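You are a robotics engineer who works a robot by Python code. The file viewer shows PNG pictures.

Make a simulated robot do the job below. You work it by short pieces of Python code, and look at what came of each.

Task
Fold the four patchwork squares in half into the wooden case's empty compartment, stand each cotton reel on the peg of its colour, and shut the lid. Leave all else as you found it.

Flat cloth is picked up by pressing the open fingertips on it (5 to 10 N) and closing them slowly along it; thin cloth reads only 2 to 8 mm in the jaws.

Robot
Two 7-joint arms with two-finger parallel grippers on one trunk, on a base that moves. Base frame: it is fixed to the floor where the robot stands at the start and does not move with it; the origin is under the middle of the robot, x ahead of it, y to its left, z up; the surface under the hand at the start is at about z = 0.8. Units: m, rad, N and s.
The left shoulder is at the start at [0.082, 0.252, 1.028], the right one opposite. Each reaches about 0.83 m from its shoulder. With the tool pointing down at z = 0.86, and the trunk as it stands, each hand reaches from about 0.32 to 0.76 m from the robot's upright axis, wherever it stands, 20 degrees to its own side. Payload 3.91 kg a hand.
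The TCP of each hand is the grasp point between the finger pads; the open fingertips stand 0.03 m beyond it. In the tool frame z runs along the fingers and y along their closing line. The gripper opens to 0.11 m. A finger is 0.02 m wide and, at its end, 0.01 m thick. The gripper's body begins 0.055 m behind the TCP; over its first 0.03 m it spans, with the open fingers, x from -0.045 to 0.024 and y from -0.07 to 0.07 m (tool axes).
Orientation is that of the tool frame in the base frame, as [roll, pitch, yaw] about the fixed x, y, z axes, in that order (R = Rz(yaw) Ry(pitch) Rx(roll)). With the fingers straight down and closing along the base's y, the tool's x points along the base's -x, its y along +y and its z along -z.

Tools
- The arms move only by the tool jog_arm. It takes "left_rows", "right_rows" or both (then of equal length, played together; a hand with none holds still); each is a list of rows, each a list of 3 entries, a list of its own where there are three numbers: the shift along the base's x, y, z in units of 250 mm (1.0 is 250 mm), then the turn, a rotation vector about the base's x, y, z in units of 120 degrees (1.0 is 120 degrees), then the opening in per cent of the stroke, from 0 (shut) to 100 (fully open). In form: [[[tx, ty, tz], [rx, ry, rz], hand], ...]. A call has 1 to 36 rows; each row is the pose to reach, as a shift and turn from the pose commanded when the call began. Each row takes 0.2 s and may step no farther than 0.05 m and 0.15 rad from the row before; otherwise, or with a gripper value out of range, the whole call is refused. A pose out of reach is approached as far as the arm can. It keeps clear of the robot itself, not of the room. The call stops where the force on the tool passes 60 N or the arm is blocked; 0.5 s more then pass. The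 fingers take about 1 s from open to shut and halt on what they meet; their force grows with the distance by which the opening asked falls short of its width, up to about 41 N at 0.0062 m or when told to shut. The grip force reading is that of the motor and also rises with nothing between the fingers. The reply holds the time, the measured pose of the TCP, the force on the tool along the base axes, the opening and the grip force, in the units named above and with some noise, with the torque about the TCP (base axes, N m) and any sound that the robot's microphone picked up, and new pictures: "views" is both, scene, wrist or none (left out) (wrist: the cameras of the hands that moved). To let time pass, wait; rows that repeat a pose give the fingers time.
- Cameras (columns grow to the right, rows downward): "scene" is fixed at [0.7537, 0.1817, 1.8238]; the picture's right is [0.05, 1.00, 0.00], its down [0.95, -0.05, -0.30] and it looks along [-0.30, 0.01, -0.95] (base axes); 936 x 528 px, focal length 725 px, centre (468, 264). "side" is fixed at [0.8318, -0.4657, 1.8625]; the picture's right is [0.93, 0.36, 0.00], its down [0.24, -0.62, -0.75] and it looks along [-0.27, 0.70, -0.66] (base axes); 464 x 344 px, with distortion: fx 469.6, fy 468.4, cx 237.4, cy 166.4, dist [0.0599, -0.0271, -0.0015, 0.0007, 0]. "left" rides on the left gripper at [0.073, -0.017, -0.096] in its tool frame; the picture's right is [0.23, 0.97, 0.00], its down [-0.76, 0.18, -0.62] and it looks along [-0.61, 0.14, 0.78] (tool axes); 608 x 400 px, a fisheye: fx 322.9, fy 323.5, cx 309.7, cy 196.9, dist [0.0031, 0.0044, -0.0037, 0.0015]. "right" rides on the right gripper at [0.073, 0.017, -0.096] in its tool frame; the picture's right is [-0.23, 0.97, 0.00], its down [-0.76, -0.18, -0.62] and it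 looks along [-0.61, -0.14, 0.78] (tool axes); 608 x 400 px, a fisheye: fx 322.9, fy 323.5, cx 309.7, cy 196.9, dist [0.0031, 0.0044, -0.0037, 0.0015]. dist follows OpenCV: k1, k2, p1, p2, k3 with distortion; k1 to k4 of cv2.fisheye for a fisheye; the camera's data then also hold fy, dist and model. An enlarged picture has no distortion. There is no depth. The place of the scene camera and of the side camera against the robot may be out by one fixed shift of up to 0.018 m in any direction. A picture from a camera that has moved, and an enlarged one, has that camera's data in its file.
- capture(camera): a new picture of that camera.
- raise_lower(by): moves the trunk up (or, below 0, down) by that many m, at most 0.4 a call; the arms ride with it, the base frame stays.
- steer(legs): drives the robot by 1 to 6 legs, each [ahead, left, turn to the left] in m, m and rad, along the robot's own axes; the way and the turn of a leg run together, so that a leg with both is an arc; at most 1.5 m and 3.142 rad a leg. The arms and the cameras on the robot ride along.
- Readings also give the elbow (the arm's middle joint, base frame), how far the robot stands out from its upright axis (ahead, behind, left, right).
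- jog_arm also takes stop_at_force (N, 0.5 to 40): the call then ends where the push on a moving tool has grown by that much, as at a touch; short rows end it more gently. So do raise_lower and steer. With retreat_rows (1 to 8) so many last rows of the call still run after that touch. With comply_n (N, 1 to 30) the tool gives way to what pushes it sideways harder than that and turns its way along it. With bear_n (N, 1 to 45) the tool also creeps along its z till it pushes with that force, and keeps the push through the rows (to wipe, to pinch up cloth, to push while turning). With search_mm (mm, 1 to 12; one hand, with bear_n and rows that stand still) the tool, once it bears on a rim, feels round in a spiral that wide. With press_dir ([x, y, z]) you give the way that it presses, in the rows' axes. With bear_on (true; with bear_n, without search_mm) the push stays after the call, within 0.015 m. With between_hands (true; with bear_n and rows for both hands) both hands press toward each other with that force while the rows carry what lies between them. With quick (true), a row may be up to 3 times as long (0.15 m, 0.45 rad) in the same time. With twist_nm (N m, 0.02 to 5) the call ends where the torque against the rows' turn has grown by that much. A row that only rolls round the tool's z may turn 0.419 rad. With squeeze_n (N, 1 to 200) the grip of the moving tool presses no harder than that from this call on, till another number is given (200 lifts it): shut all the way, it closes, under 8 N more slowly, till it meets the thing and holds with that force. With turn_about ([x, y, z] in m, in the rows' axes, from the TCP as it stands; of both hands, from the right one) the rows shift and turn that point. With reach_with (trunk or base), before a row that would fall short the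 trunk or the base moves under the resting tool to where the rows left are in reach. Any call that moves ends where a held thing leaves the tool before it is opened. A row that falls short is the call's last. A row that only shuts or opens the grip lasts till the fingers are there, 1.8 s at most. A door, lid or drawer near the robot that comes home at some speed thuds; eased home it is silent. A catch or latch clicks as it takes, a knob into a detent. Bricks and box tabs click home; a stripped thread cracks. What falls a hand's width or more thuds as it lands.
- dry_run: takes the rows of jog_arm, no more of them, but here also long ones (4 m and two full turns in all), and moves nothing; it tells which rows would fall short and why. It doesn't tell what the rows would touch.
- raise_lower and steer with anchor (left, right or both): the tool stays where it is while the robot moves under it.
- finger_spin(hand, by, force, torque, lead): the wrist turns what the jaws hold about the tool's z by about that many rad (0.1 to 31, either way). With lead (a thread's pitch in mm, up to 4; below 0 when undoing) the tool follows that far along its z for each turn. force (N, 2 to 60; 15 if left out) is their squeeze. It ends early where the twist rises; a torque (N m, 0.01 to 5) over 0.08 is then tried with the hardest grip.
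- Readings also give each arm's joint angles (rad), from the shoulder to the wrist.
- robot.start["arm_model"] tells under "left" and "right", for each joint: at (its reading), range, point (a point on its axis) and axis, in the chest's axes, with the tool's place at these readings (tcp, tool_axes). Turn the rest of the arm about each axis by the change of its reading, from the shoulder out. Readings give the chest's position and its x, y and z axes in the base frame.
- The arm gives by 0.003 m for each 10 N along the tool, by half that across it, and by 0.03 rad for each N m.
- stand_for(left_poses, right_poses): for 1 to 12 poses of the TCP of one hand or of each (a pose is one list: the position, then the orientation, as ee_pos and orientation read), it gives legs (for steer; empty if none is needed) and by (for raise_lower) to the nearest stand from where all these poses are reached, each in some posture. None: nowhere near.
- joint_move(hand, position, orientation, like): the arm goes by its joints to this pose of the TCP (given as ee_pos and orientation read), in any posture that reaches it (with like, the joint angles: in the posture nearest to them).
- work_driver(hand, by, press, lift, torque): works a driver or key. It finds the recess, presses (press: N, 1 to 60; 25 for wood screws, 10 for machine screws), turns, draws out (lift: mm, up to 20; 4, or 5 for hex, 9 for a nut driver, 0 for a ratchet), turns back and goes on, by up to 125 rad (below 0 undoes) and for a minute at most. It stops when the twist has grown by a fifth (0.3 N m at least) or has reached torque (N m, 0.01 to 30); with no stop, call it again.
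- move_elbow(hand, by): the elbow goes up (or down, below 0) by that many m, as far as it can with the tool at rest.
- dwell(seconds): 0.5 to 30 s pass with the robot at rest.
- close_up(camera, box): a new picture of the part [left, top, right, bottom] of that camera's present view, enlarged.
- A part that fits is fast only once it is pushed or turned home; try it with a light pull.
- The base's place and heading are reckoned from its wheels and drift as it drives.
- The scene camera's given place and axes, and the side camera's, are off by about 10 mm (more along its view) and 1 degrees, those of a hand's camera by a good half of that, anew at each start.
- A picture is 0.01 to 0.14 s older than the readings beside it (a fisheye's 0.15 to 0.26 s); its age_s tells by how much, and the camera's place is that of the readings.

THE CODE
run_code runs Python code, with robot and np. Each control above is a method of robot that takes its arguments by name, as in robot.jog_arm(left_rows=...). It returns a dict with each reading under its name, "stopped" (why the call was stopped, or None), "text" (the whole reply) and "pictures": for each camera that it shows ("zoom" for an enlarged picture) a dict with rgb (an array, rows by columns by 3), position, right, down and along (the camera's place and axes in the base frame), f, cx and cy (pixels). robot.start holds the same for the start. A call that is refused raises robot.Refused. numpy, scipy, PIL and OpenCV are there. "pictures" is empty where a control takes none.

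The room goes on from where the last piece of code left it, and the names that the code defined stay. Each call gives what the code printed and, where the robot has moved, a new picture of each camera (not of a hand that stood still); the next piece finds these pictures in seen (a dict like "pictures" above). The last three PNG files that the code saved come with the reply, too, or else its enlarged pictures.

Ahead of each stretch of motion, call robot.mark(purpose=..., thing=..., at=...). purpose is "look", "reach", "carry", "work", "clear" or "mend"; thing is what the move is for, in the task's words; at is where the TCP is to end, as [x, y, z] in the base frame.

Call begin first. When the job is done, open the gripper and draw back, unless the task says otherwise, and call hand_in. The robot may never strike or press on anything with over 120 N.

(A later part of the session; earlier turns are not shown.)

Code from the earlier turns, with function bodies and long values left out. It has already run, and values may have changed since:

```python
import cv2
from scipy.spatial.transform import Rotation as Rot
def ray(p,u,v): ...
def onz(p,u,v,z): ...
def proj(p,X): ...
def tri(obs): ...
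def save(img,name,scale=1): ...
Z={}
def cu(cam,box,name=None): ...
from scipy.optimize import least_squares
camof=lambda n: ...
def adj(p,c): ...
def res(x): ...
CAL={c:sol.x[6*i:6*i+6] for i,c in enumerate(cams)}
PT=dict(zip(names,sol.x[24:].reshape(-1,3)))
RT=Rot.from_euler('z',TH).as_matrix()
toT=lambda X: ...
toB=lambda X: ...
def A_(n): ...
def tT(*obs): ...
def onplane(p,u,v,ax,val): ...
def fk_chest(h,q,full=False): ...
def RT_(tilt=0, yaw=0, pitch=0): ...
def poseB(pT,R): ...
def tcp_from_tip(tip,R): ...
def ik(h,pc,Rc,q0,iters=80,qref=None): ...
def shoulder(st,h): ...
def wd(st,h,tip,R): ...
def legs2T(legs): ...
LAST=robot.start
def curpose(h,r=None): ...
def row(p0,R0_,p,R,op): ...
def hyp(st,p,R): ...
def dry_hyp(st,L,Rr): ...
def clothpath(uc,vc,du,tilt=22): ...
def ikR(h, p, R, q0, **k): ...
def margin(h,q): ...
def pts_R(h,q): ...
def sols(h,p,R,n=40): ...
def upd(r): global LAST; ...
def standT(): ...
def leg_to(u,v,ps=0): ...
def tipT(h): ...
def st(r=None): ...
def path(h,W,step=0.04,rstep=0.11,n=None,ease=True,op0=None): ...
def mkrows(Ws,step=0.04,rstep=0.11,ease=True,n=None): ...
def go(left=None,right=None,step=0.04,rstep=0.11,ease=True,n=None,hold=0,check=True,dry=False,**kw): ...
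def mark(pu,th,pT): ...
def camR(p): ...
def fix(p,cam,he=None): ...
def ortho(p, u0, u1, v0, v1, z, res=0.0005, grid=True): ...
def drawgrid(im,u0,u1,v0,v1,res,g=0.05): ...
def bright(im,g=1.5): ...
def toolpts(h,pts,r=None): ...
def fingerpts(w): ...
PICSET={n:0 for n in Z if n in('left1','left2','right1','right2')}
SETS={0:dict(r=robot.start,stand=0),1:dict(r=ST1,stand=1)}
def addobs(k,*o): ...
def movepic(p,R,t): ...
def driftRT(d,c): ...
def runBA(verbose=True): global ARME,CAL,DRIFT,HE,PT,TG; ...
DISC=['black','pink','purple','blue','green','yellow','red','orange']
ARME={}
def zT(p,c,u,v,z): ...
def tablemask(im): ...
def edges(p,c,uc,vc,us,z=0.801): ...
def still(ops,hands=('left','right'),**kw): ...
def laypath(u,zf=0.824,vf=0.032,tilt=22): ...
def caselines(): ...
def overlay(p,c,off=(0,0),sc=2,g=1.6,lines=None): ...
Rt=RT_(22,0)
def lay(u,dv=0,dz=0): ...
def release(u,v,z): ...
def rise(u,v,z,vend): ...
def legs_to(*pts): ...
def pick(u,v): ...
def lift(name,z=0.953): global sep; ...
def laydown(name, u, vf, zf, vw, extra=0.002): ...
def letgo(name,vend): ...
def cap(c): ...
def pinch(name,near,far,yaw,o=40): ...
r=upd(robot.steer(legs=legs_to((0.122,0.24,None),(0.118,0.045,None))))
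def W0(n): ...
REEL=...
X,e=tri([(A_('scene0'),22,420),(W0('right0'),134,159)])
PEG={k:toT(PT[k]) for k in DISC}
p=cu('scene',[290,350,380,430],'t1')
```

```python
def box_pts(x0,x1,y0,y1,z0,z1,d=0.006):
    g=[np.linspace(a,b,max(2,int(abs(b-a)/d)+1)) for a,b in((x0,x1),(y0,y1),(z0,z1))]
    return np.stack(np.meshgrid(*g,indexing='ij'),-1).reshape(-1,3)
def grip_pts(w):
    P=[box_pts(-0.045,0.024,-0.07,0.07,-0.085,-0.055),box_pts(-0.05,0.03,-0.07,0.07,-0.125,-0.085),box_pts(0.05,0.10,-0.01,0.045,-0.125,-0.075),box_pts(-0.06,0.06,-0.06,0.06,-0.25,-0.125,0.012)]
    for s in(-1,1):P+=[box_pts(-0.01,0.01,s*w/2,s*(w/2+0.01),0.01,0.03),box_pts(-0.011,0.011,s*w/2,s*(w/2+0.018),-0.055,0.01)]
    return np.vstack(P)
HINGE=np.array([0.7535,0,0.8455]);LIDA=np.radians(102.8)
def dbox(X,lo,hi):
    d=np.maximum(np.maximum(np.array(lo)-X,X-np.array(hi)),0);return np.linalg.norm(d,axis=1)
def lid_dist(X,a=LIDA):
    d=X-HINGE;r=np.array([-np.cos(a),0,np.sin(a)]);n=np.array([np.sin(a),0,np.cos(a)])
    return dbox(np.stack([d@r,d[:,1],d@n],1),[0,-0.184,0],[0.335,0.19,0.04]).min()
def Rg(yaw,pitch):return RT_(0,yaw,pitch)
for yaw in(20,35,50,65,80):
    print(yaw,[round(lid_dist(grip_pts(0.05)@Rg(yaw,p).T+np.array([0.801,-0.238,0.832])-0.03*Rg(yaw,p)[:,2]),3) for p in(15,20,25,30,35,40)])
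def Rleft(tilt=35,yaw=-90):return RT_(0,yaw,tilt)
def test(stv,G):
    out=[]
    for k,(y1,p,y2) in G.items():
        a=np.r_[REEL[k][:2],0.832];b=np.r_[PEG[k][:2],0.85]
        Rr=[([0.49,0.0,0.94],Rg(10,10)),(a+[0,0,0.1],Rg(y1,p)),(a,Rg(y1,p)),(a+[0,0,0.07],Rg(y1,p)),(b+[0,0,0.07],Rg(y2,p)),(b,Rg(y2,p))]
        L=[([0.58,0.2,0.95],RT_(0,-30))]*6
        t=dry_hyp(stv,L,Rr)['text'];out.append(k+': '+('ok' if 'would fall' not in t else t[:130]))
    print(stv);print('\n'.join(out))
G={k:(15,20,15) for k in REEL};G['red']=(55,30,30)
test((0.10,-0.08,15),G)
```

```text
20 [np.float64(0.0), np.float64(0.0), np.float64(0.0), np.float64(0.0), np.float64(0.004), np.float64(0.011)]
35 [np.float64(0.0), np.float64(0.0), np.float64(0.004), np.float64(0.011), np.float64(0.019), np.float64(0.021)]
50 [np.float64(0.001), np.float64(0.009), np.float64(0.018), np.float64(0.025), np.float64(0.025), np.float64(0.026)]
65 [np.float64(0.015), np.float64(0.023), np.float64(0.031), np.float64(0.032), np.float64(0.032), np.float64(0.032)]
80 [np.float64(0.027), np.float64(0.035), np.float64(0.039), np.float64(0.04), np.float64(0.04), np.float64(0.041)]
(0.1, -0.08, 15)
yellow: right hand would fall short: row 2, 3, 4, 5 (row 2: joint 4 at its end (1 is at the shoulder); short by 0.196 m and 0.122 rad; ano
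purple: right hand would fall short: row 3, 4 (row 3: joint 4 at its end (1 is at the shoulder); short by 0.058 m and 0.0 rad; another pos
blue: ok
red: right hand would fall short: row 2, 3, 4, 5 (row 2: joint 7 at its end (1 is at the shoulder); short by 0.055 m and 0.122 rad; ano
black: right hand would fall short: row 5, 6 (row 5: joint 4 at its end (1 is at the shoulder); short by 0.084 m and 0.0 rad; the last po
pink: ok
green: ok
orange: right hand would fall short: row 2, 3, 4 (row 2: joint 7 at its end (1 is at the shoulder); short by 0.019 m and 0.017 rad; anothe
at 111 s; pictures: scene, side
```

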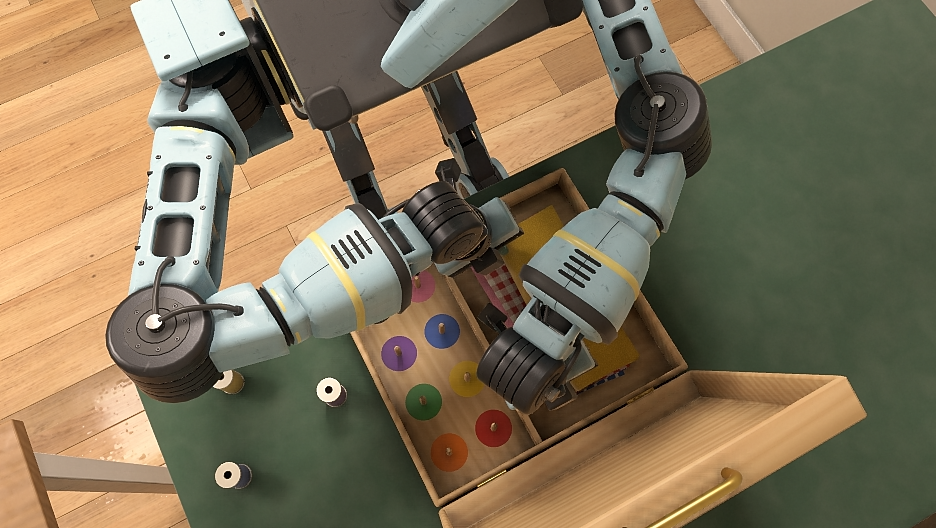

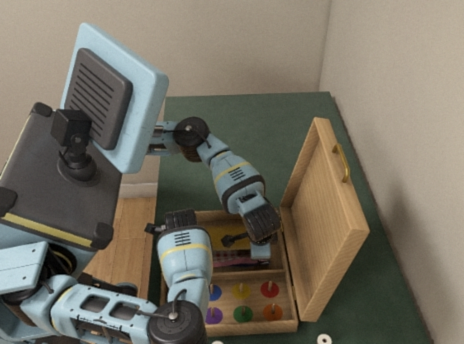

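```python
q=np.array(LAST['right_joint angles'])
for a in(0.035,0.3,0.6,1,2,2.3,2.51):
    q[3]=a;P=pts_R('right',q);print(a,np.linalg.norm(P[5]-P[1]).round(3),end='; ')
print()
qR=np.array([2.4,0.4,-1.7,1.6,-1.45,1.2,-2.0])
def ikS(stv,tip,R,h='right',q0=None):
    Rz=Rot.from_euler('z',-stv[2],degrees=True).as_matrix();p=Rz@(tcp_from_tip(tip,R)-[stv[0],stv[1],0])
    q0=qR if q0 is None else q0
    q,e=ikR(h,p,Rz@R,q0,iters=30);return q,e
def score(stv,tip,R):
    d=wd(stv,'right',tip,R)
    if d>0.63 or d<0.28:return -1
    q,e=ikS(stv,tip,R)
    return -1 if e>1e-3 else margin('right',q).min()
import time
t0=time.time()
for stv in((0.117,0.053,0.7),(0.13,0.0,0.7),(0.15,0.03,0.7)):
    print(stv)
    for k in REEL:
        o=[]
        for p in(0,15,25,35):
            a=max((round(score(stv,np.r_[REEL[k][:2],0.832],Rg(y,p)),2),y) for y in((-30,-10,10) if k!='red' else (35,45)))
            b=max((round(score(stv,np.r_[PEG[k][:2],0.85],Rg(y,p)),2),y) for y in(-20,0,20))
            o.append((p,float(a[0]),a[1],float(b[0]),b[1]))
        print(k,o)
print(time.time()-t0)
```

```text
0.035 0.641; 0.3 0.642; 0.6 0.629; 1 0.591; 2 0.397; 2.3 0.317; 2.51 0.257; 
(0.117, 0.053, 0.7)
yellow [(0, 0.23, 10, 0.47, -20), (15, -1.0, 10, 0.48, -20), (25, -1.0, 10, 0.41, -20), (35, -1.0, 10, 0.32, -20)]
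purple [(0, 0.37, 10, 0.35, 20), (15, 0.18, -30, 0.17, -20), (25, -1.0, 10, -1.0, 20), (35, -1.0, 10, -1.0, 20)]
blue [(0, 0.39, -30, 0.41, 20), (15, 0.48, -10, 0.26, -20), (25, 0.35, -10, 0.17, -20), (35, 0.24, 10, 0.09, -20)]
red [(0, -1.0, 45, 0.47, -20), (15, -1.0, 45, 0.63, 20), (25, -1.0, 45, 0.61, 0), (35, -1.0, 45, 0.49, -20)]
black [(0, 0.43, -30, 0.09, 20), (15, 0.57, -30, -1.0, 20), (25, 0.65, -30, -1.0, 20), (35, 0.69, -30, -1.0, 20)]
pink [(0, -1.0, 10, 0.16, 20), (15, 0.63, -30, -1.0, 20), (25, 0.72, -30, -1.0, 20), (35, 0.74, -30, -1.0, 20)]
green [(0, -1.0, 10, 0.45, -20), (15, 0.64, -30, 0.44, -20), (25, 0.72, -30, 0.32, -20), (35, 0.72, -30, 0.22, -20)]
orange [(0, -1.0, 10, 0.45, -20), (15, -1.0, 10, 0.57, 0), (25, 0.53, -30, 0.56, 20), (35, 0.75, -30, 0.49, -20)]
(0.13, 0.0, 0.7)
yellow [(0, 0.1, 10, 0.49, -20), (15, -1.0, 10, 0.51, 0), (25, -1.0, 10, 0.45, -20), (35, -1.0, 10, 0.39, -20)]
purple [(0, 0.31, 10, 0.35, 20), (15, 0.14, -30, 0.19, -20), (25, -1.0, 10, 0.1, -20), (35, -1.0, 10, -1.0, 20)]
blue [(0, 0.39, -10, 0.45, 20), (15, 0.38, 10, 0.31, -20), (25, 0.27, 10, 0.24, -20), (35, 0.18, 10, 0.18, -20)]
red [(0, -1.0, 45, 0.48, -20), (15, -1.0, 45, 0.63, 20), (25, -1.0, 45, 0.61, 20), (35, 0.0, 35, 0.52, 0)]
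black [(0, 0.44, -30, 0.1, 20), (15, 0.61, -10, -1.0, 20), (25, 0.7, -10, -1.0, 20), (35, 0.59, -30, -1.0, 20)]
pink [(0, 0.44, -30, 0.21, 20), (15, 0.61, -30, 0.11, -20), (25, 0.69, -30, -1.0, 20), (35, 0.76, -10, -1.0, 20)]
green [(0, -1.0, 10, 0.47, -20), (15, 0.62, -30, 0.45, -20), (25, 0.7, -30, 0.34, -20), (35, 0.74, -10, 0.26, -20)]
orange [(0, -1.0, 10, 0.46, 0), (15, 0.12, -10, 0.62, 20), (25, 0.73, -30, 0.55, 0), (35, 0.73, -30, 0.47, -20)]
(0.15, 0.03, 0.7)
yellow [(0, 0.09, 10, 0.48, 0), (15, -1.0, 10, 0.43, -20), (25, -1.0, 10, 0.34, -20), (35, -1.0, 10, 0.26, -20)]
purple [(0, 0.24, 10, 0.25, 20), (15, -1.0, 10, 0.09, -20), (25, -1.0, 10, -1.0, 20), (35, -1.0, 10, -1.0, 20)]
blue [(0, 0.38, -10, 0.33, 20), (15, 0.33, -10, 0.19, -20), (25, 0.26, 10, 0.12, -20), (35, 0.18, 10, -1.0, 20)]
red [(0, -1.0, 45, 0.48, -20), (15, -1.0, 45, 0.61, 20), (25, -1.0, 45, 0.52, 0), (35, -1.0, 45, 0.45, -20)]
black [(0, 0.43, -30, -1.0, 20), (15, 0.61, -10, -1.0, 20), (25, 0.65, -10, -1.0, 20), (35, 0.53, -30, -1.0, 20)]
pink [(0, 0.43, -30, 0.1, 20), (15, 0.6, -30, -1.0, 20), (25, 0.69, -30, -1.0, 20), (35, 0.73, -30, -1.0, 20)]
green [(0, -1.0, 10, 0.45, 0), (15, 0.61, -30, 0.34, -20), (25, 0.69, -30, 0.23, -20), (35, 0.75, -10, 0.14, -20)]
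orange [(0, -1.0, 10, 0.46, -20), (15, 0.52, -30, 0.59, 20), (25, 0.73, -30, 0.48, -20), (35, 0.74, -30, 0.39, -20)]
3.207948684692383
at 111 s; pictures: none, as the robot has not moved
```

```python
G=dict(yellow=(0,0,0),purple=(0,0,0),blue=(0,10,0),black=(-10,0,0),pink=(-15,10,0),green=(-15,22,0),orange=(-20,28,0),red=(40,35,10))
for stv in((0.118,-0.05,0.7),(0.118,-0.08,0.7),(0.10,-0.08,0.7)):test(stv,G)
```

```text
(0.118, -0.05, 0.7)
yellow: ok
purple: ok
blue: ok
black: ok
pink: ok
green: ok
orange: ok
red: right hand would fall short: row 2, 3, 4 (row 2: joint 7 at its end (1 is at the shoulder); short by 0.011 m and 0.017 rad; the la
(0.118, -0.08, 0.7)
yellow: ok
purple: ok
blue: ok
black: ok
pink: ok
green: ok
orange: ok
red: ok
(0.1, -0.08, 0.7)
yellow: ok
purple: ok
blue: ok
black: ok
pink: ok
green: ok
orange: ok
red: right hand would fall short: row 2, 3, 4 (row 2: joint 7 at its end (1 is at the shoulder); short by 0.009 m and 0.017 rad; the la
at 111 s; pictures: scene, side
```

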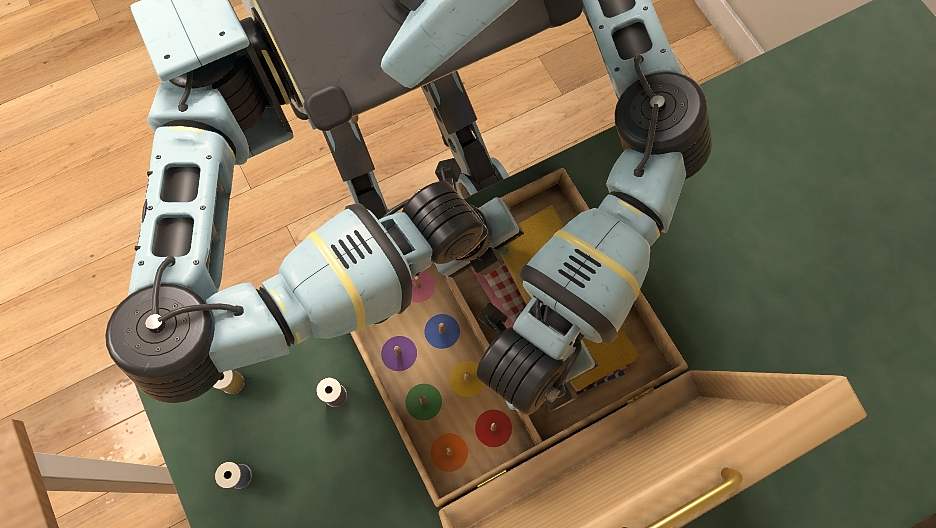

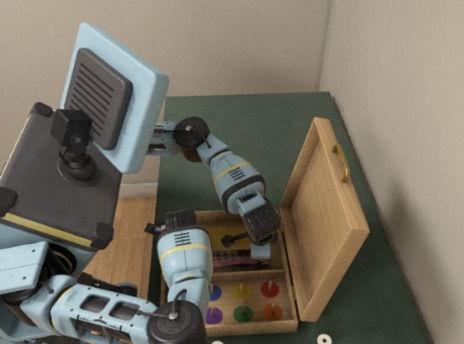

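```python
a,b=tipT('right'),tipT('left');mark('clear','yellow patchwork square',[0.545,-0.107,0.95])
W={h:[([t[0],t[1]-0.002,t[2]+0.002],Rt,14),([t[0],t[1]-0.007,t[2]+0.005],RT_(20),24)] for h,t in(('right',a),('left',b))}
go(**W,n=3,ease=False,hold=1)
Rr=[(a+[0,-0.022,0.008],RT_(16),24),(a+[0,-0.028,0.04],RT_(12),36),(a+[0,-0.035,0.08],RT_(8),48),([0.50,-0.04,0.925],RT_(2),52),([0.545,-0.107,0.915],RT_(0),52)]
L=[(b+[0,-0.022,0.008],RT_(16),24),(b+[0,-0.028,0.04],RT_(12),36),(b+[-0.003,0.02,0.09],RT_(4),55),([0.64,0.19,0.95],RT_(0,-30,12),80),([0.585,0.284,0.95],RT_(0,-90,45),100)]
r=go(left=L,right=Rr,step=0.03,rstep=0.13);st(r)
p=cu('scene',[440,180,680,420],'t1');save(bright(p['rgb'],1.2),'a.png')
```

```text
stopped: None | t 117.0
stand [0.1174 0.0535 0.7334] out [0.54, 0.32, 0.62, 0.53] chest [0.1431, 0.1286, 1.0394]
left tip [0.5852 0.284  0.9509] rot [-34.9 -34.9 -84.9] F [-0.3 -0.1 -0.2] w 0.1097 g 0.1 q [ 2.18  1.2  -1.34  1.92  2.25 -1.27 -0.88]
right tip [ 0.5455 -0.1075  0.9145] rot [-0.1 -0.1  0.1] F [-0.3  0.  -0.1] w 0.0575 g 0.1 q [ 2.62  0.76 -1.74  2.11 -1.23  1.53 -1.81]
at 117 s; pictures: scene, right, left, side, a.png
```

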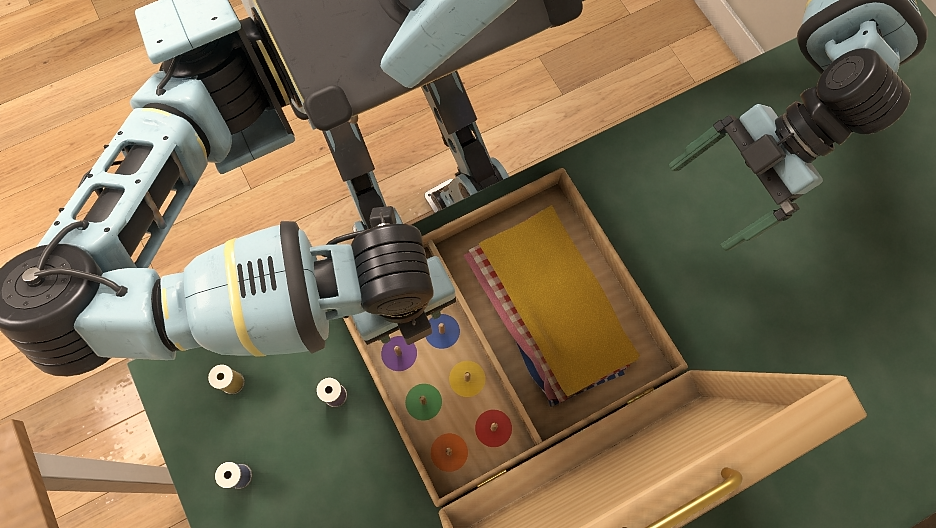

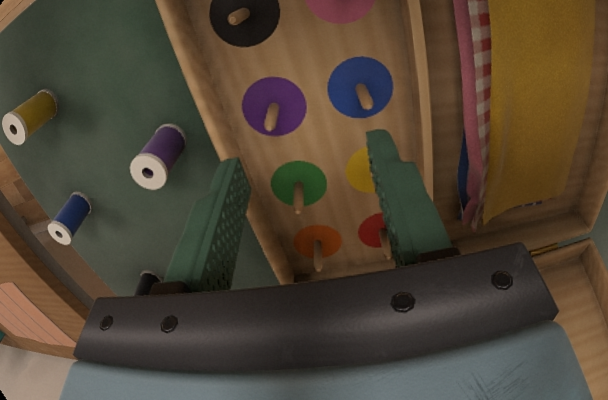

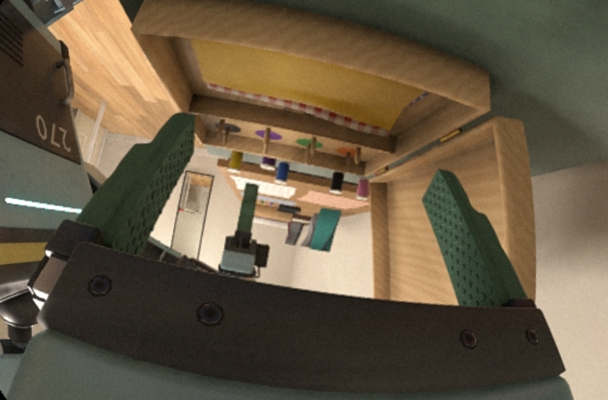

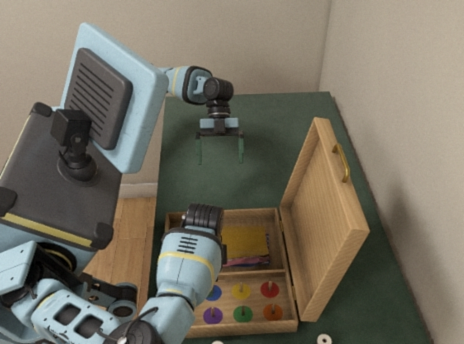

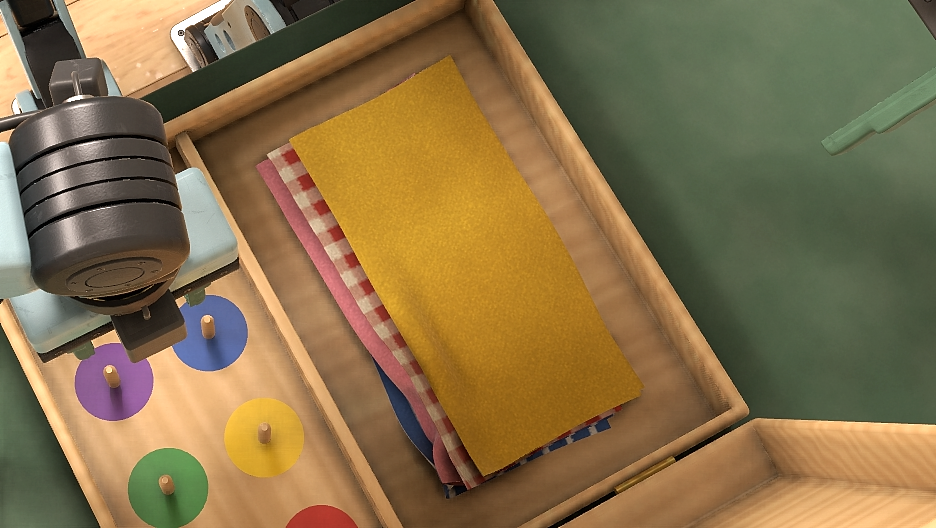

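```python
from scipy.ndimage import map_coordinates
def circle(p,c0,z,r,res=0.0002,inner=None,iters=2,arc=None,tol=0.0005):
    """fit a circle of about radius r on plane z (table coords) in corrected picture p"""
    c=np.array(c0[:2],float);img=cv2.GaussianBlur(p['rgb'].astype(np.float32),(0,0),0.7)
    for it,span in enumerate((0.3*r,0.15*r,0.1*r)):
        ang=np.linspace(0,2*np.pi,90,endpoint=False) if arc is None else np.radians(np.linspace(*arc,60))
        rs=np.arange(r-span-0.001,r+span+0.001,res/2)
        X=np.stack([c[0]+np.outer(np.cos(ang),rs),c[1]+np.outer(np.sin(ang),rs),np.full((len(ang),len(rs)),z)],-1)
        px=proj(p,X.reshape(-1,3)@RT.T)
        V=np.stack([map_coordinates(img[...,k],[px[:,1],px[:,0]],order=1,mode='constant',cval=np.nan) for k in range(3)],-1).reshape(len(ang),len(rs),3)
        k=4;Gd=np.linalg.norm(V[:,2*k:]-V[:,:-2*k],axis=2);ok=np.isfinite(Gd).all(1);Gd=np.nan_to_num(Gd)
        from scipy.ndimage import gaussian_filter1d
        Gd=gaussian_filter1d(Gd,3,axis=1)
        j=Gd.argmax(1);rr=rs[j+k];P=c+np.stack([np.cos(ang),np.sin(ang)],1)*rr[:,None];P=P[ok]
        if len(P)<15:return None
        s=least_squares(lambda x:np.r_[np.linalg.norm(P-x[:2],axis=1)-x[2],(x[2]-r)*0.3],np.r_[c,r],loss='cauchy',f_scale=0.0003);c=s.x[:2]
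    return np.r_[c,z],s.x[2],float((np.abs(s.fun[:-1])<tol).sum()/len(ang))
def zoom_at(cam,XT,half):
    p=cap(cam);u,v=proj(fix(p,cam),toB(XT))[0];H,Wd=p['rgb'].shape[:2]
    b=[max(0,u-half),max(0,v-half),min(Wd,u+half),min(H,v+half)]
    return cu(cam,[int(x) for x in b])
SETS[2]=dict(r=dict(LAST),stand=2)
Z['right20']=cu('right',[190,0,410,220]);PICSET['right20']=2
Z['right21']=cu('right',[0,70,200,260]);PICSET['right21']=2
Z['right22']=cu('right',[250,140,400,280]);PICSET['right22']=2
for n,ks in(('right20',['black','purple','blue','green']),('right22',['green','orange'])):
    for k in ks:print(n,k,circle(fix(Z[n],'right'),PEG[k]+[-0.003,0.005,0],0.8167,0.0235),PEG[k])
for k in('purple','yellow','blue'):print(k,circle(fix(Z['right21'],'right'),REEL[k]+[-0.003,0.005,0],0.8543,0.0153),REEL[k])
save(Z['right20']['rgb'],'a.png',1.5)
mark('reach','purple cotton reel',[0.545,-0.24,0.945])
r=upd(robot.steer(legs=legs_to((0.118,-0.08,None))));st(r)
```

```text
right20 black (array([ 0.48  , -0.1358,  0.8167]), np.float64(0.024169682961773995), 0.6777777777777778) [ 0.4757 -0.1401  0.8167]
right20 purple (array([ 0.5532, -0.1343,  0.8167]), np.float64(0.024214880201116215), 1.0) [ 0.5498 -0.1396  0.8168]
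right20 blue (array([ 0.5517, -0.0691,  0.8167]), np.float64(0.024145056135074516), 1.0) [ 0.5497 -0.0737  0.8167]
right20 green (array([ 0.6266, -0.1328,  0.8167]), np.float64(0.024273652638197342), 0.9555555555555556) [ 0.624  -0.139   0.8166]
right22 green (array([ 0.6266, -0.1328,  0.8167]), np.float64(0.024284532316799872), 0.9444444444444444) [ 0.624  -0.139   0.8166]
right22 orange (array([ 0.7001, -0.1312,  0.8167]), np.float64(0.024359831757050875), 0.9444444444444444) [ 0.6978 -0.1386  0.8167]
purple (array([ 0.5533, -0.235 ,  0.8543]), np.float64(0.014808294147276062), 0.2222222222222222) [ 0.5594 -0.2415  0.8543]
yellow (array([ 0.4748, -0.353 ,  0.8543]), np.float64(0.014857772953617452), 0.25555555555555554) [ 0.4799 -0.3578  0.8543]
blue (array([ 0.5967, -0.3879,  0.8543]), np.float64(0.013268617186066724), 0.43333333333333335) [ 0.5985 -0.3949  0.8543]
stopped: None | t 118.7
stand [ 0.1196 -0.0752  0.848 ] out [0.54, 0.32, 0.62, 0.53] chest [0.1989, 0.0095, 1.0393]
left tip [0.5863 0.1533 0.9509] rot [-34.8 -35.  -84.6] F [-0.7 -0.2 -0.2] w 0.1097 g 0.1 q [ 2.18  1.2  -1.34  1.92  2.25 -1.27 -0.88]
right tip [ 0.5471 -0.2379  0.9139] rot [ 0.1 -0.1  0.3] F [ 0.2 -0.3 -0.3] w 0.0575 g 0.0 q [ 2.62  0.76 -1.74  2.11 -1.23  1.53 -1.81]
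at 119 s; pictures: scene, right, left, side, a.png
```

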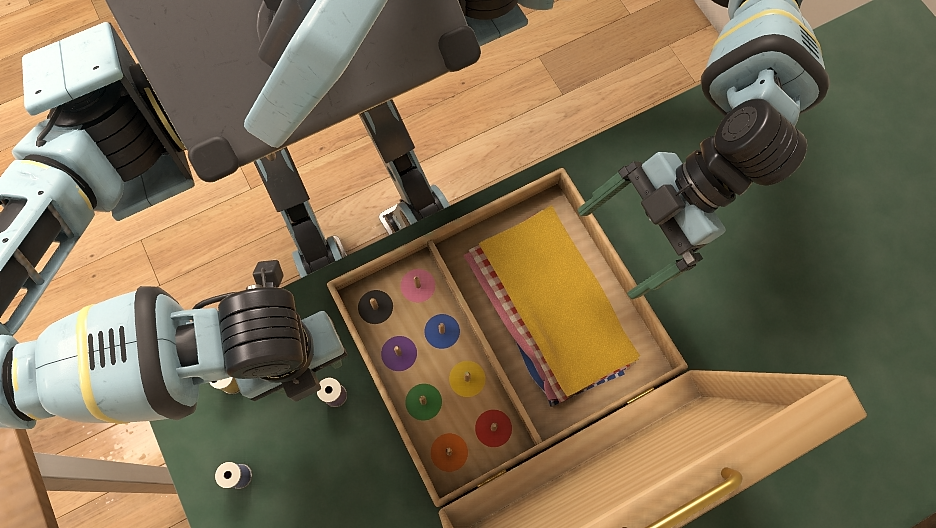

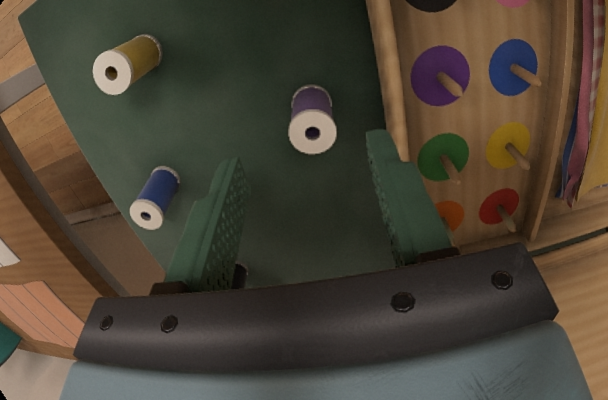

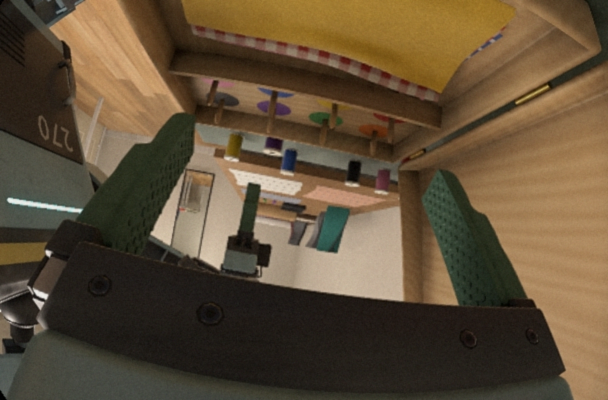

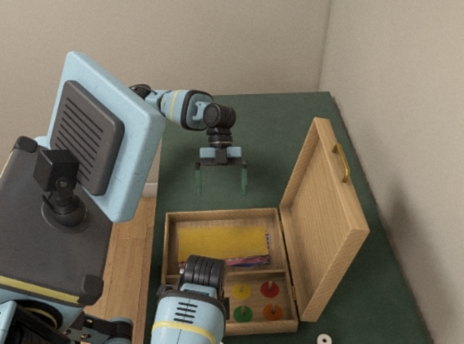

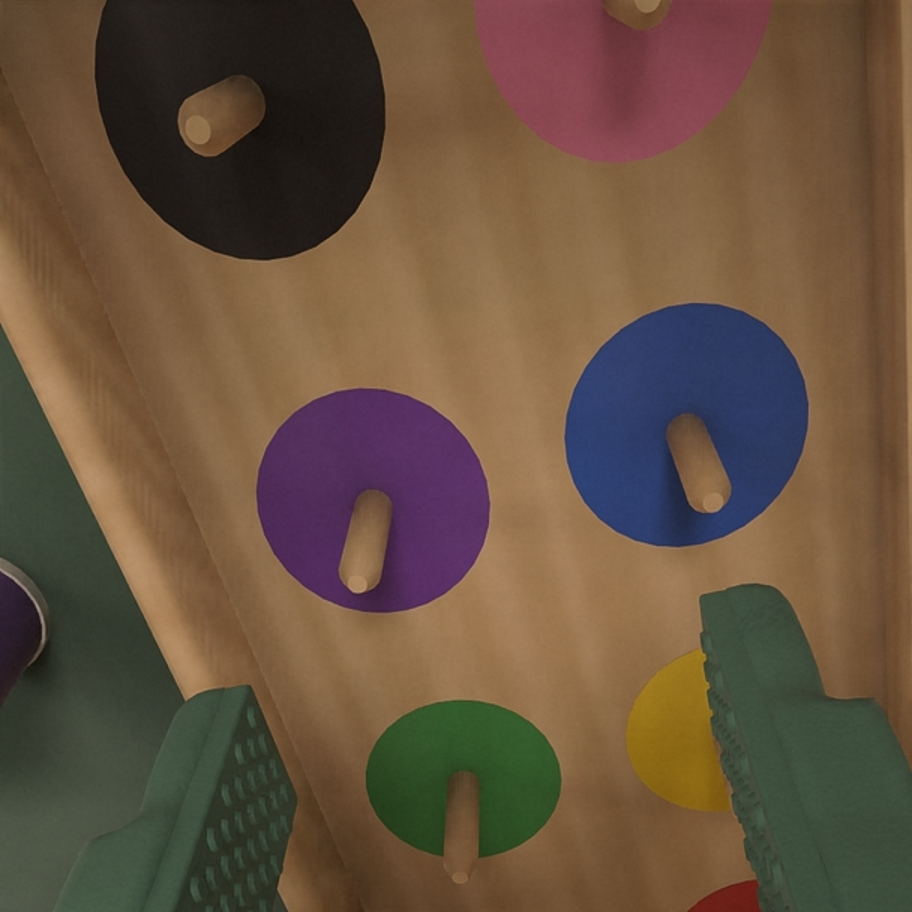

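```python
SETS[3]=dict(r=dict(LAST),stand=3)
Z['right30']=cu('right',[260,70,370,170]);Z['right31']=cu('right',[385,20,565,240]);Z['right32']=cu('right',[70,20,210,240])
for n in('right30','right31','right32'):PICSET[n]=3
def whitecentre(p,c0,z):
    im=ortho(p,c0[0]-0.035,c0[0]+0.035,c0[1]-0.035,c0[1]+0.035,z,0.00025,False).astype(np.float32)
    g=im.min(2);yy,xx=np.mgrid[-64:65,-64:65];rr=np.hypot(xx,yy)*0.00025
    T=((rr<0.0148)&(rr>0.0055)).astype(np.float32)-3*(rr<0.0045)
    m=cv2.filter2D(g,-1,T,borderType=cv2.BORDER_CONSTANT);i,j=np.unravel_index(m.argmax(),m.shape)
    return np.array([c0[0]-0.035+i*0.00025,c0[1]-0.035+j*0.00025,z])
def reeltop(p,c0,z=0.8543):
    c=whitecentre(p,c0,z);return circle(p,c,z,0.0153)
p=fix(Z['right30'],'right')
for z in(0.852,0.8543,0.856):print(reeltop(p,REEL['purple']+[0.002,0.005,0],z))
c=reeltop(p,REEL['purple']+[0.002,0.005,0])[0]
for z in(0.798,0.800,0.802):print('base',circle(p,c,z,0.0153,arc=(110,250)))
for k in('yellow','blue'):print(k,reeltop(fix(Z['right32'],'right'),REEL[k]+[0.002,0.005,0]),REEL[k])
for k in('purple','blue','green','yellow','red'):print(k,circle(fix(Z['right31'],'right'),PEG[k]+[0.002,0.005,0],0.8167,0.0242))
save(bright(Z['right30']['rgb'],1.4),'a.png',1.5);save(bright(Z['right31']['rgb'],1.4),'b.png',1.5)
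Z['left30']=cu('left',[190,60,420,200]);PICSET['left30']=3;save(bright(Z['left30']['rgb'],1.4),'c.png',1.5)
```

```text
(array([ 0.5638, -0.2375,  0.852 ]), np.float64(0.016069445327308727), 0.8222222222222222)
(array([ 0.5626, -0.2373,  0.8543]), np.float64(0.015873032096474175), 0.7888888888888889)
(array([ 0.5618, -0.2371,  0.856 ]), np.float64(0.01573261637264307), 0.8333333333333334)
base (array([ 0.567 , -0.2388,  0.798 ]), np.float64(0.015852582205326652), 0.7833333333333333)
base (array([ 0.5661, -0.2387,  0.8   ]), np.float64(0.015643691013414344), 0.7166666666666667)
base (array([ 0.5652, -0.2385,  0.802 ]), np.float64(0.015490803394217394), 0.7)
yellow (array([ 0.4857, -0.3548,  0.8543]), np.float64(0.015391049453112093), 0.9555555555555556) [ 0.4799 -0.3578  0.8543]
blue (array([ 0.6042, -0.3904,  0.8543]), np.float64(0.015476876426075068), 0.9444444444444444) [ 0.5985 -0.3949  0.8543]
purple (array([ 0.5528, -0.1376,  0.8167]), np.float64(0.024115158373411313), 0.9888888888888889)
blue (array([ 0.5512, -0.0727,  0.8167]), np.float64(0.0240677586512232), 0.9444444444444444)
green (array([ 0.6259, -0.1359,  0.8167]), np.float64(0.02416415931098554), 0.9444444444444444)
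yellow (array([ 0.6242, -0.0709,  0.8167]), np.float64(0.024110181561491598), 0.9555555555555556)
red (array([ 0.6973, -0.0692,  0.8167]), np.float64(0.024174053918677142), 0.9444444444444444)
at 119 s; pictures: a.png, b.png, c.png
```

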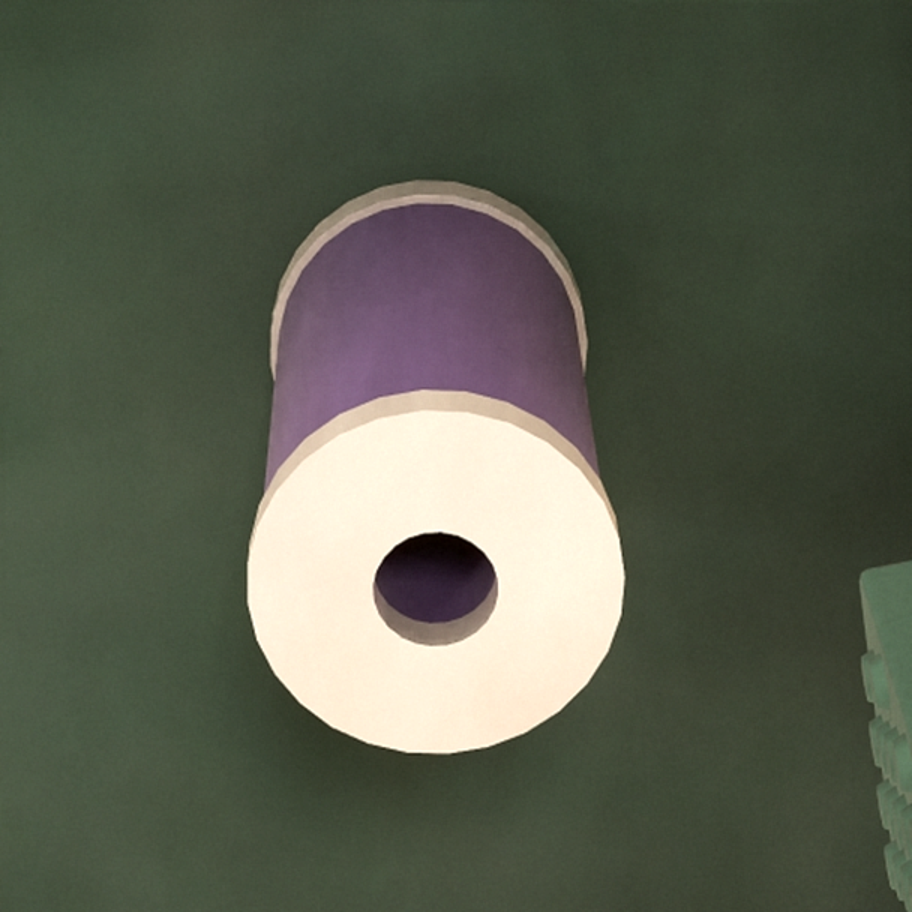

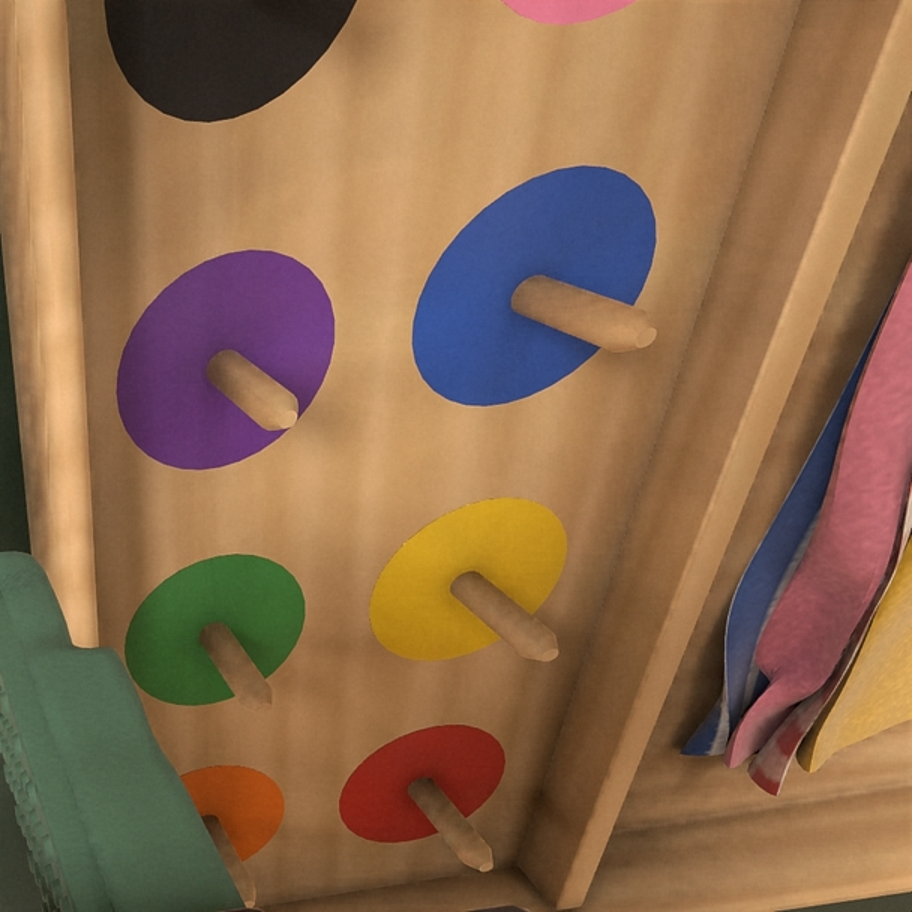

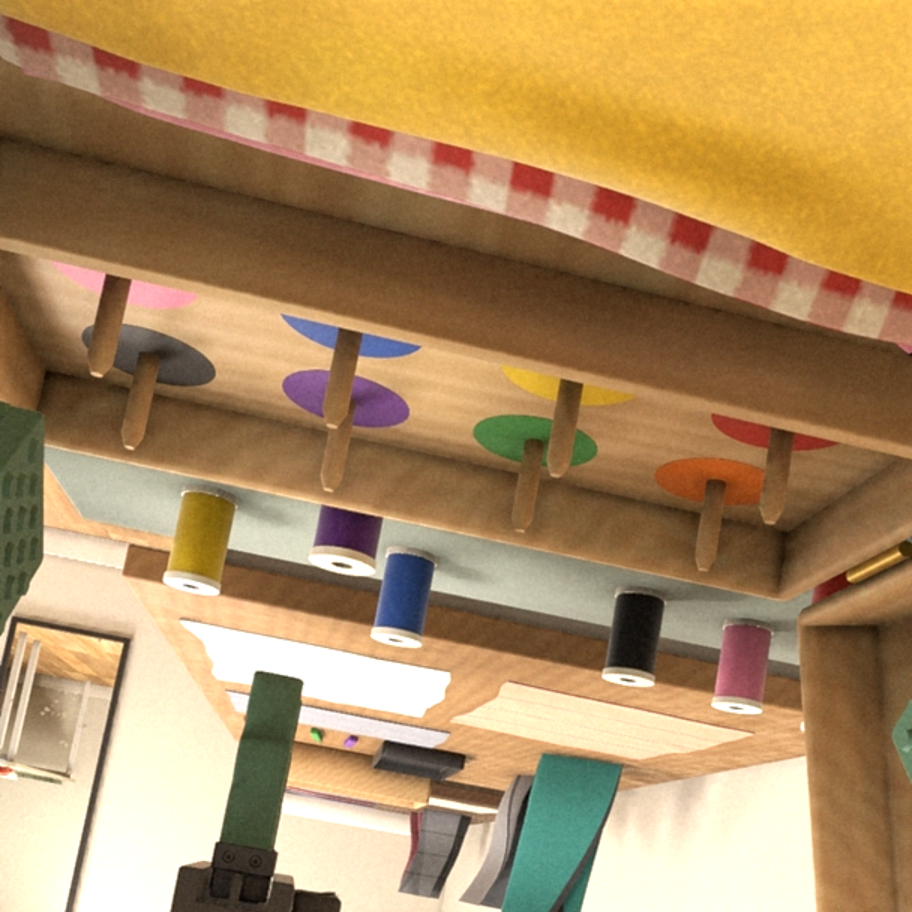

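```python
GRID=dict(black=(0,0),pink=(0,1),purple=(1,0),blue=(1,1),green=(2,0),yellow=(2,1),orange=(3,0),red=(3,1))
def discpx(n,k,off):
    p=fix(Z[n],'right');c=circle(p,PEG[k]+off,0.8167,0.0242)[0];return proj(p,toB(c))[0]
D=[(n,k,0,discpx(n,k,np.array([0.002,0.005,0]))) for n,ks in(('right20',['black','purple','blue','green']),('right22',['orange']),('right31',['purple','blue','green','yellow','red'])) for k in ks]
D+=[('right20',k,1,np.array(x)/1.5-0.17) for k,x in(('black',(197,130)),('purple',(358,584)),('blue',(712,503)),('green',(459,878)))]
D+=[('right31',k,1,np.array(x)/1.5-0.17) for k,x in(('purple',(289,420)),('blue',(649,337)),('yellow',(550,655)),('red',(487,866)))]
def rs(x):
    r=[];Rc=Rot.from_rotvec([x[0],x[1],0]).as_matrix()
    for n,k,t,px in D:
        p=fix(Z[n],'right');p=adj(p,np.r_[0,0,0,toB([x[0],x[1],0])]);o=x[5:8] if PICSET[n]==2 else x[8:11]
        g=np.array(GRID[k])*x[2:4];c,s_=np.cos(o[2]),np.sin(o[2])
        r+=list(proj(p,toB([o[0]+c*g[0]-s_*g[1],o[1]+s_*g[0]+c*g[1],0.8155+t*x[4]]))[0]-px)
    return np.array(r)
s=least_squares(rs,[0,0,.074,.066,.035,.48,-.135,0,.48,-.14,0],x_scale=0.01);print(s.x,np.round(s.fun,1))
```

```text
[ 0.0061  0.0029  0.0734  0.0655  0.0359  0.4794 -0.1347  0.0214  0.4793 -0.1372  0.0224] [ 0.   0.  -0.  -0.   0.1 -0.   0.  -0.  -0.2 -0.2  0.5 -0.1  0.3 -0.1  0.3 -0.2  0.1 -0.2  0.1 -0.2 -0.1 -0.1 -0.9  0.5  0.7  0.   0.4  0.1 -0.
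 -0.5 -1.3  0.4  0.6 -0.  -0.2  0.7]
at 119 s; pictures: none, as the robot has not moved
```

```python
p=fix(Z['right30'],'right')
def oz(p,pts,z,sc=1.5):return np.array([toT(onz(p,u/sc-0.17,v/sc-0.17,z)) for u,v in pts])
for z in(0.850,0.852,0.8543):
    a=oz(p,[(248,585),(625,580),(435,410),(435,754)],z);b=oz(p,[(374,590),(498,590),(437,532),(436,645)],z)
    print(z,'rim',a[2:].mean(0)[0].round(4),a[:2].mean(0)[1].round(4),np.linalg.norm(a[0]-a[1]).round(4),np.linalg.norm(a[2]-a[3]).round(4),'hole',b.mean(0),np.linalg.norm(b[0]-b[1]).round(4))
print(oz(p,[(428,180),(270,345),(589,350)],0.80))
print(circle(p,[0.5634,-0.2373],0.8543,0.0051))
```

```text
0.85 rim 0.5656 -0.2377 0.0313 0.0315 hole [ 0.5656 -0.2378  0.85  ] 0.0103
0.852 rim 0.5646 -0.2375 0.031 0.0312 hole [ 0.5646 -0.2376  0.852 ] 0.0102
0.8543 rim 0.5634 -0.2372 0.0306 0.0308 hole [ 0.5634 -0.2374  0.8543] 0.0101
[[ 0.5489 -0.2346  0.8   ]
 [ 0.5613 -0.2532  0.8   ]
 [ 0.5685 -0.2225  0.8   ]]
(array([ 0.5634, -0.2374,  0.8543]), np.float64(0.005051026256456191), 1.0)
at 119 s; pictures: none, as the robot has not moved
```

```python
def reeltop(p,c0,z=0.8535):
    c=whitecentre(p,c0,z);return circle(p,c,z,0.0051)
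ZG=0.849;DG=0.016
def tipfor(xy,R,z=ZG):return np.array([xy[0],xy[1],z])+DG*R[:,2]
def grasp(k,xy,R,o=46):
    t=tipfor(xy,R);mark('reach',k+' cotton reel',t-0.03*R[:,2])
    r=go(right=[(t+[0,0,0.035],R,o),(t,R,o)],step=0.025)
    r=still([0],hands=('right',),squeeze_n=15);st(r)
def carry(k,peg,R,via=None,zh=0.06):
    t=tipT('right');R1=RT.T@curpose('right')[1];e=tipfor(peg,R,ZG+0.016+zh)
    mark('carry',k+' cotton reel',e-0.03*R[:,2])
    W=[(t+[0,0,0.04],R1,0)]+(via if via is not None else [(np.r_[(t[:2]*0.7+e[:2]*0.3),e[2]+0.004],R1,0)])+[(e,R,0)]
    r=go(right=W,step=0.035,hold=0);st(r)
grasp('purple',(0.564,-0.2375),Rg(0,0))
carry('purple',(0.5528,-0.1376),Rg(0,0),zh=0.052)
Z['right40']=cu('right',[240,50,370,240]);save(bright(Z['right40']['rgb'],1.5),'a.png',1.5)
Z['left40']=cu('left',[215,85,325,195]);save(bright(Z['left40']['rgb'],1.5),'b.png',1.5)
```

```text
stopped: None | t 122.0
stand [ 0.1195 -0.075   0.848 ] out [0.54, 0.32, 0.62, 0.53] chest [0.1979, 0.0111, 1.0408]
left tip [0.5862 0.1548 0.9504] rot [-34.9 -35.1 -84.6] F [-0.4  0.1 -0.3] w 0.1097 g 0.1 q [ 2.17  1.2  -1.34  1.92  2.24 -1.27 -0.88]
right tip [ 0.5644 -0.2359  0.8332] rot [ 0.  -0.  -0.1] F [ 0.   0.1 -0.1] w 0.0295 g 11.9 q [ 2.46  0.74 -1.84  2.1  -1.42  1.41 -1.81]
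stopped: None | t 123.7
stand [ 0.1195 -0.075   0.848 ] out [0.54, 0.32, 0.62, 0.44] chest [0.1984, 0.0111, 1.039]
left tip [0.5863 0.1548 0.9505] rot [-34.9 -35.1 -84.6] F [-0.3 -0.3 -0.4] w 0.1097 g 0.0 q [ 2.18  1.2  -1.34  1.92  2.25 -1.27 -0.88]
right tip [ 0.5521 -0.1376  0.901 ] rot [-0.1  0.  -0.2] F [ 0.1 -0.6 -0.3] w 0.0295 g 12.4 q [ 2.56  0.46 -1.72  1.97 -1.24  1.47 -1.66]
at 124 s; pictures: scene, right, side, a.png, b.png
```

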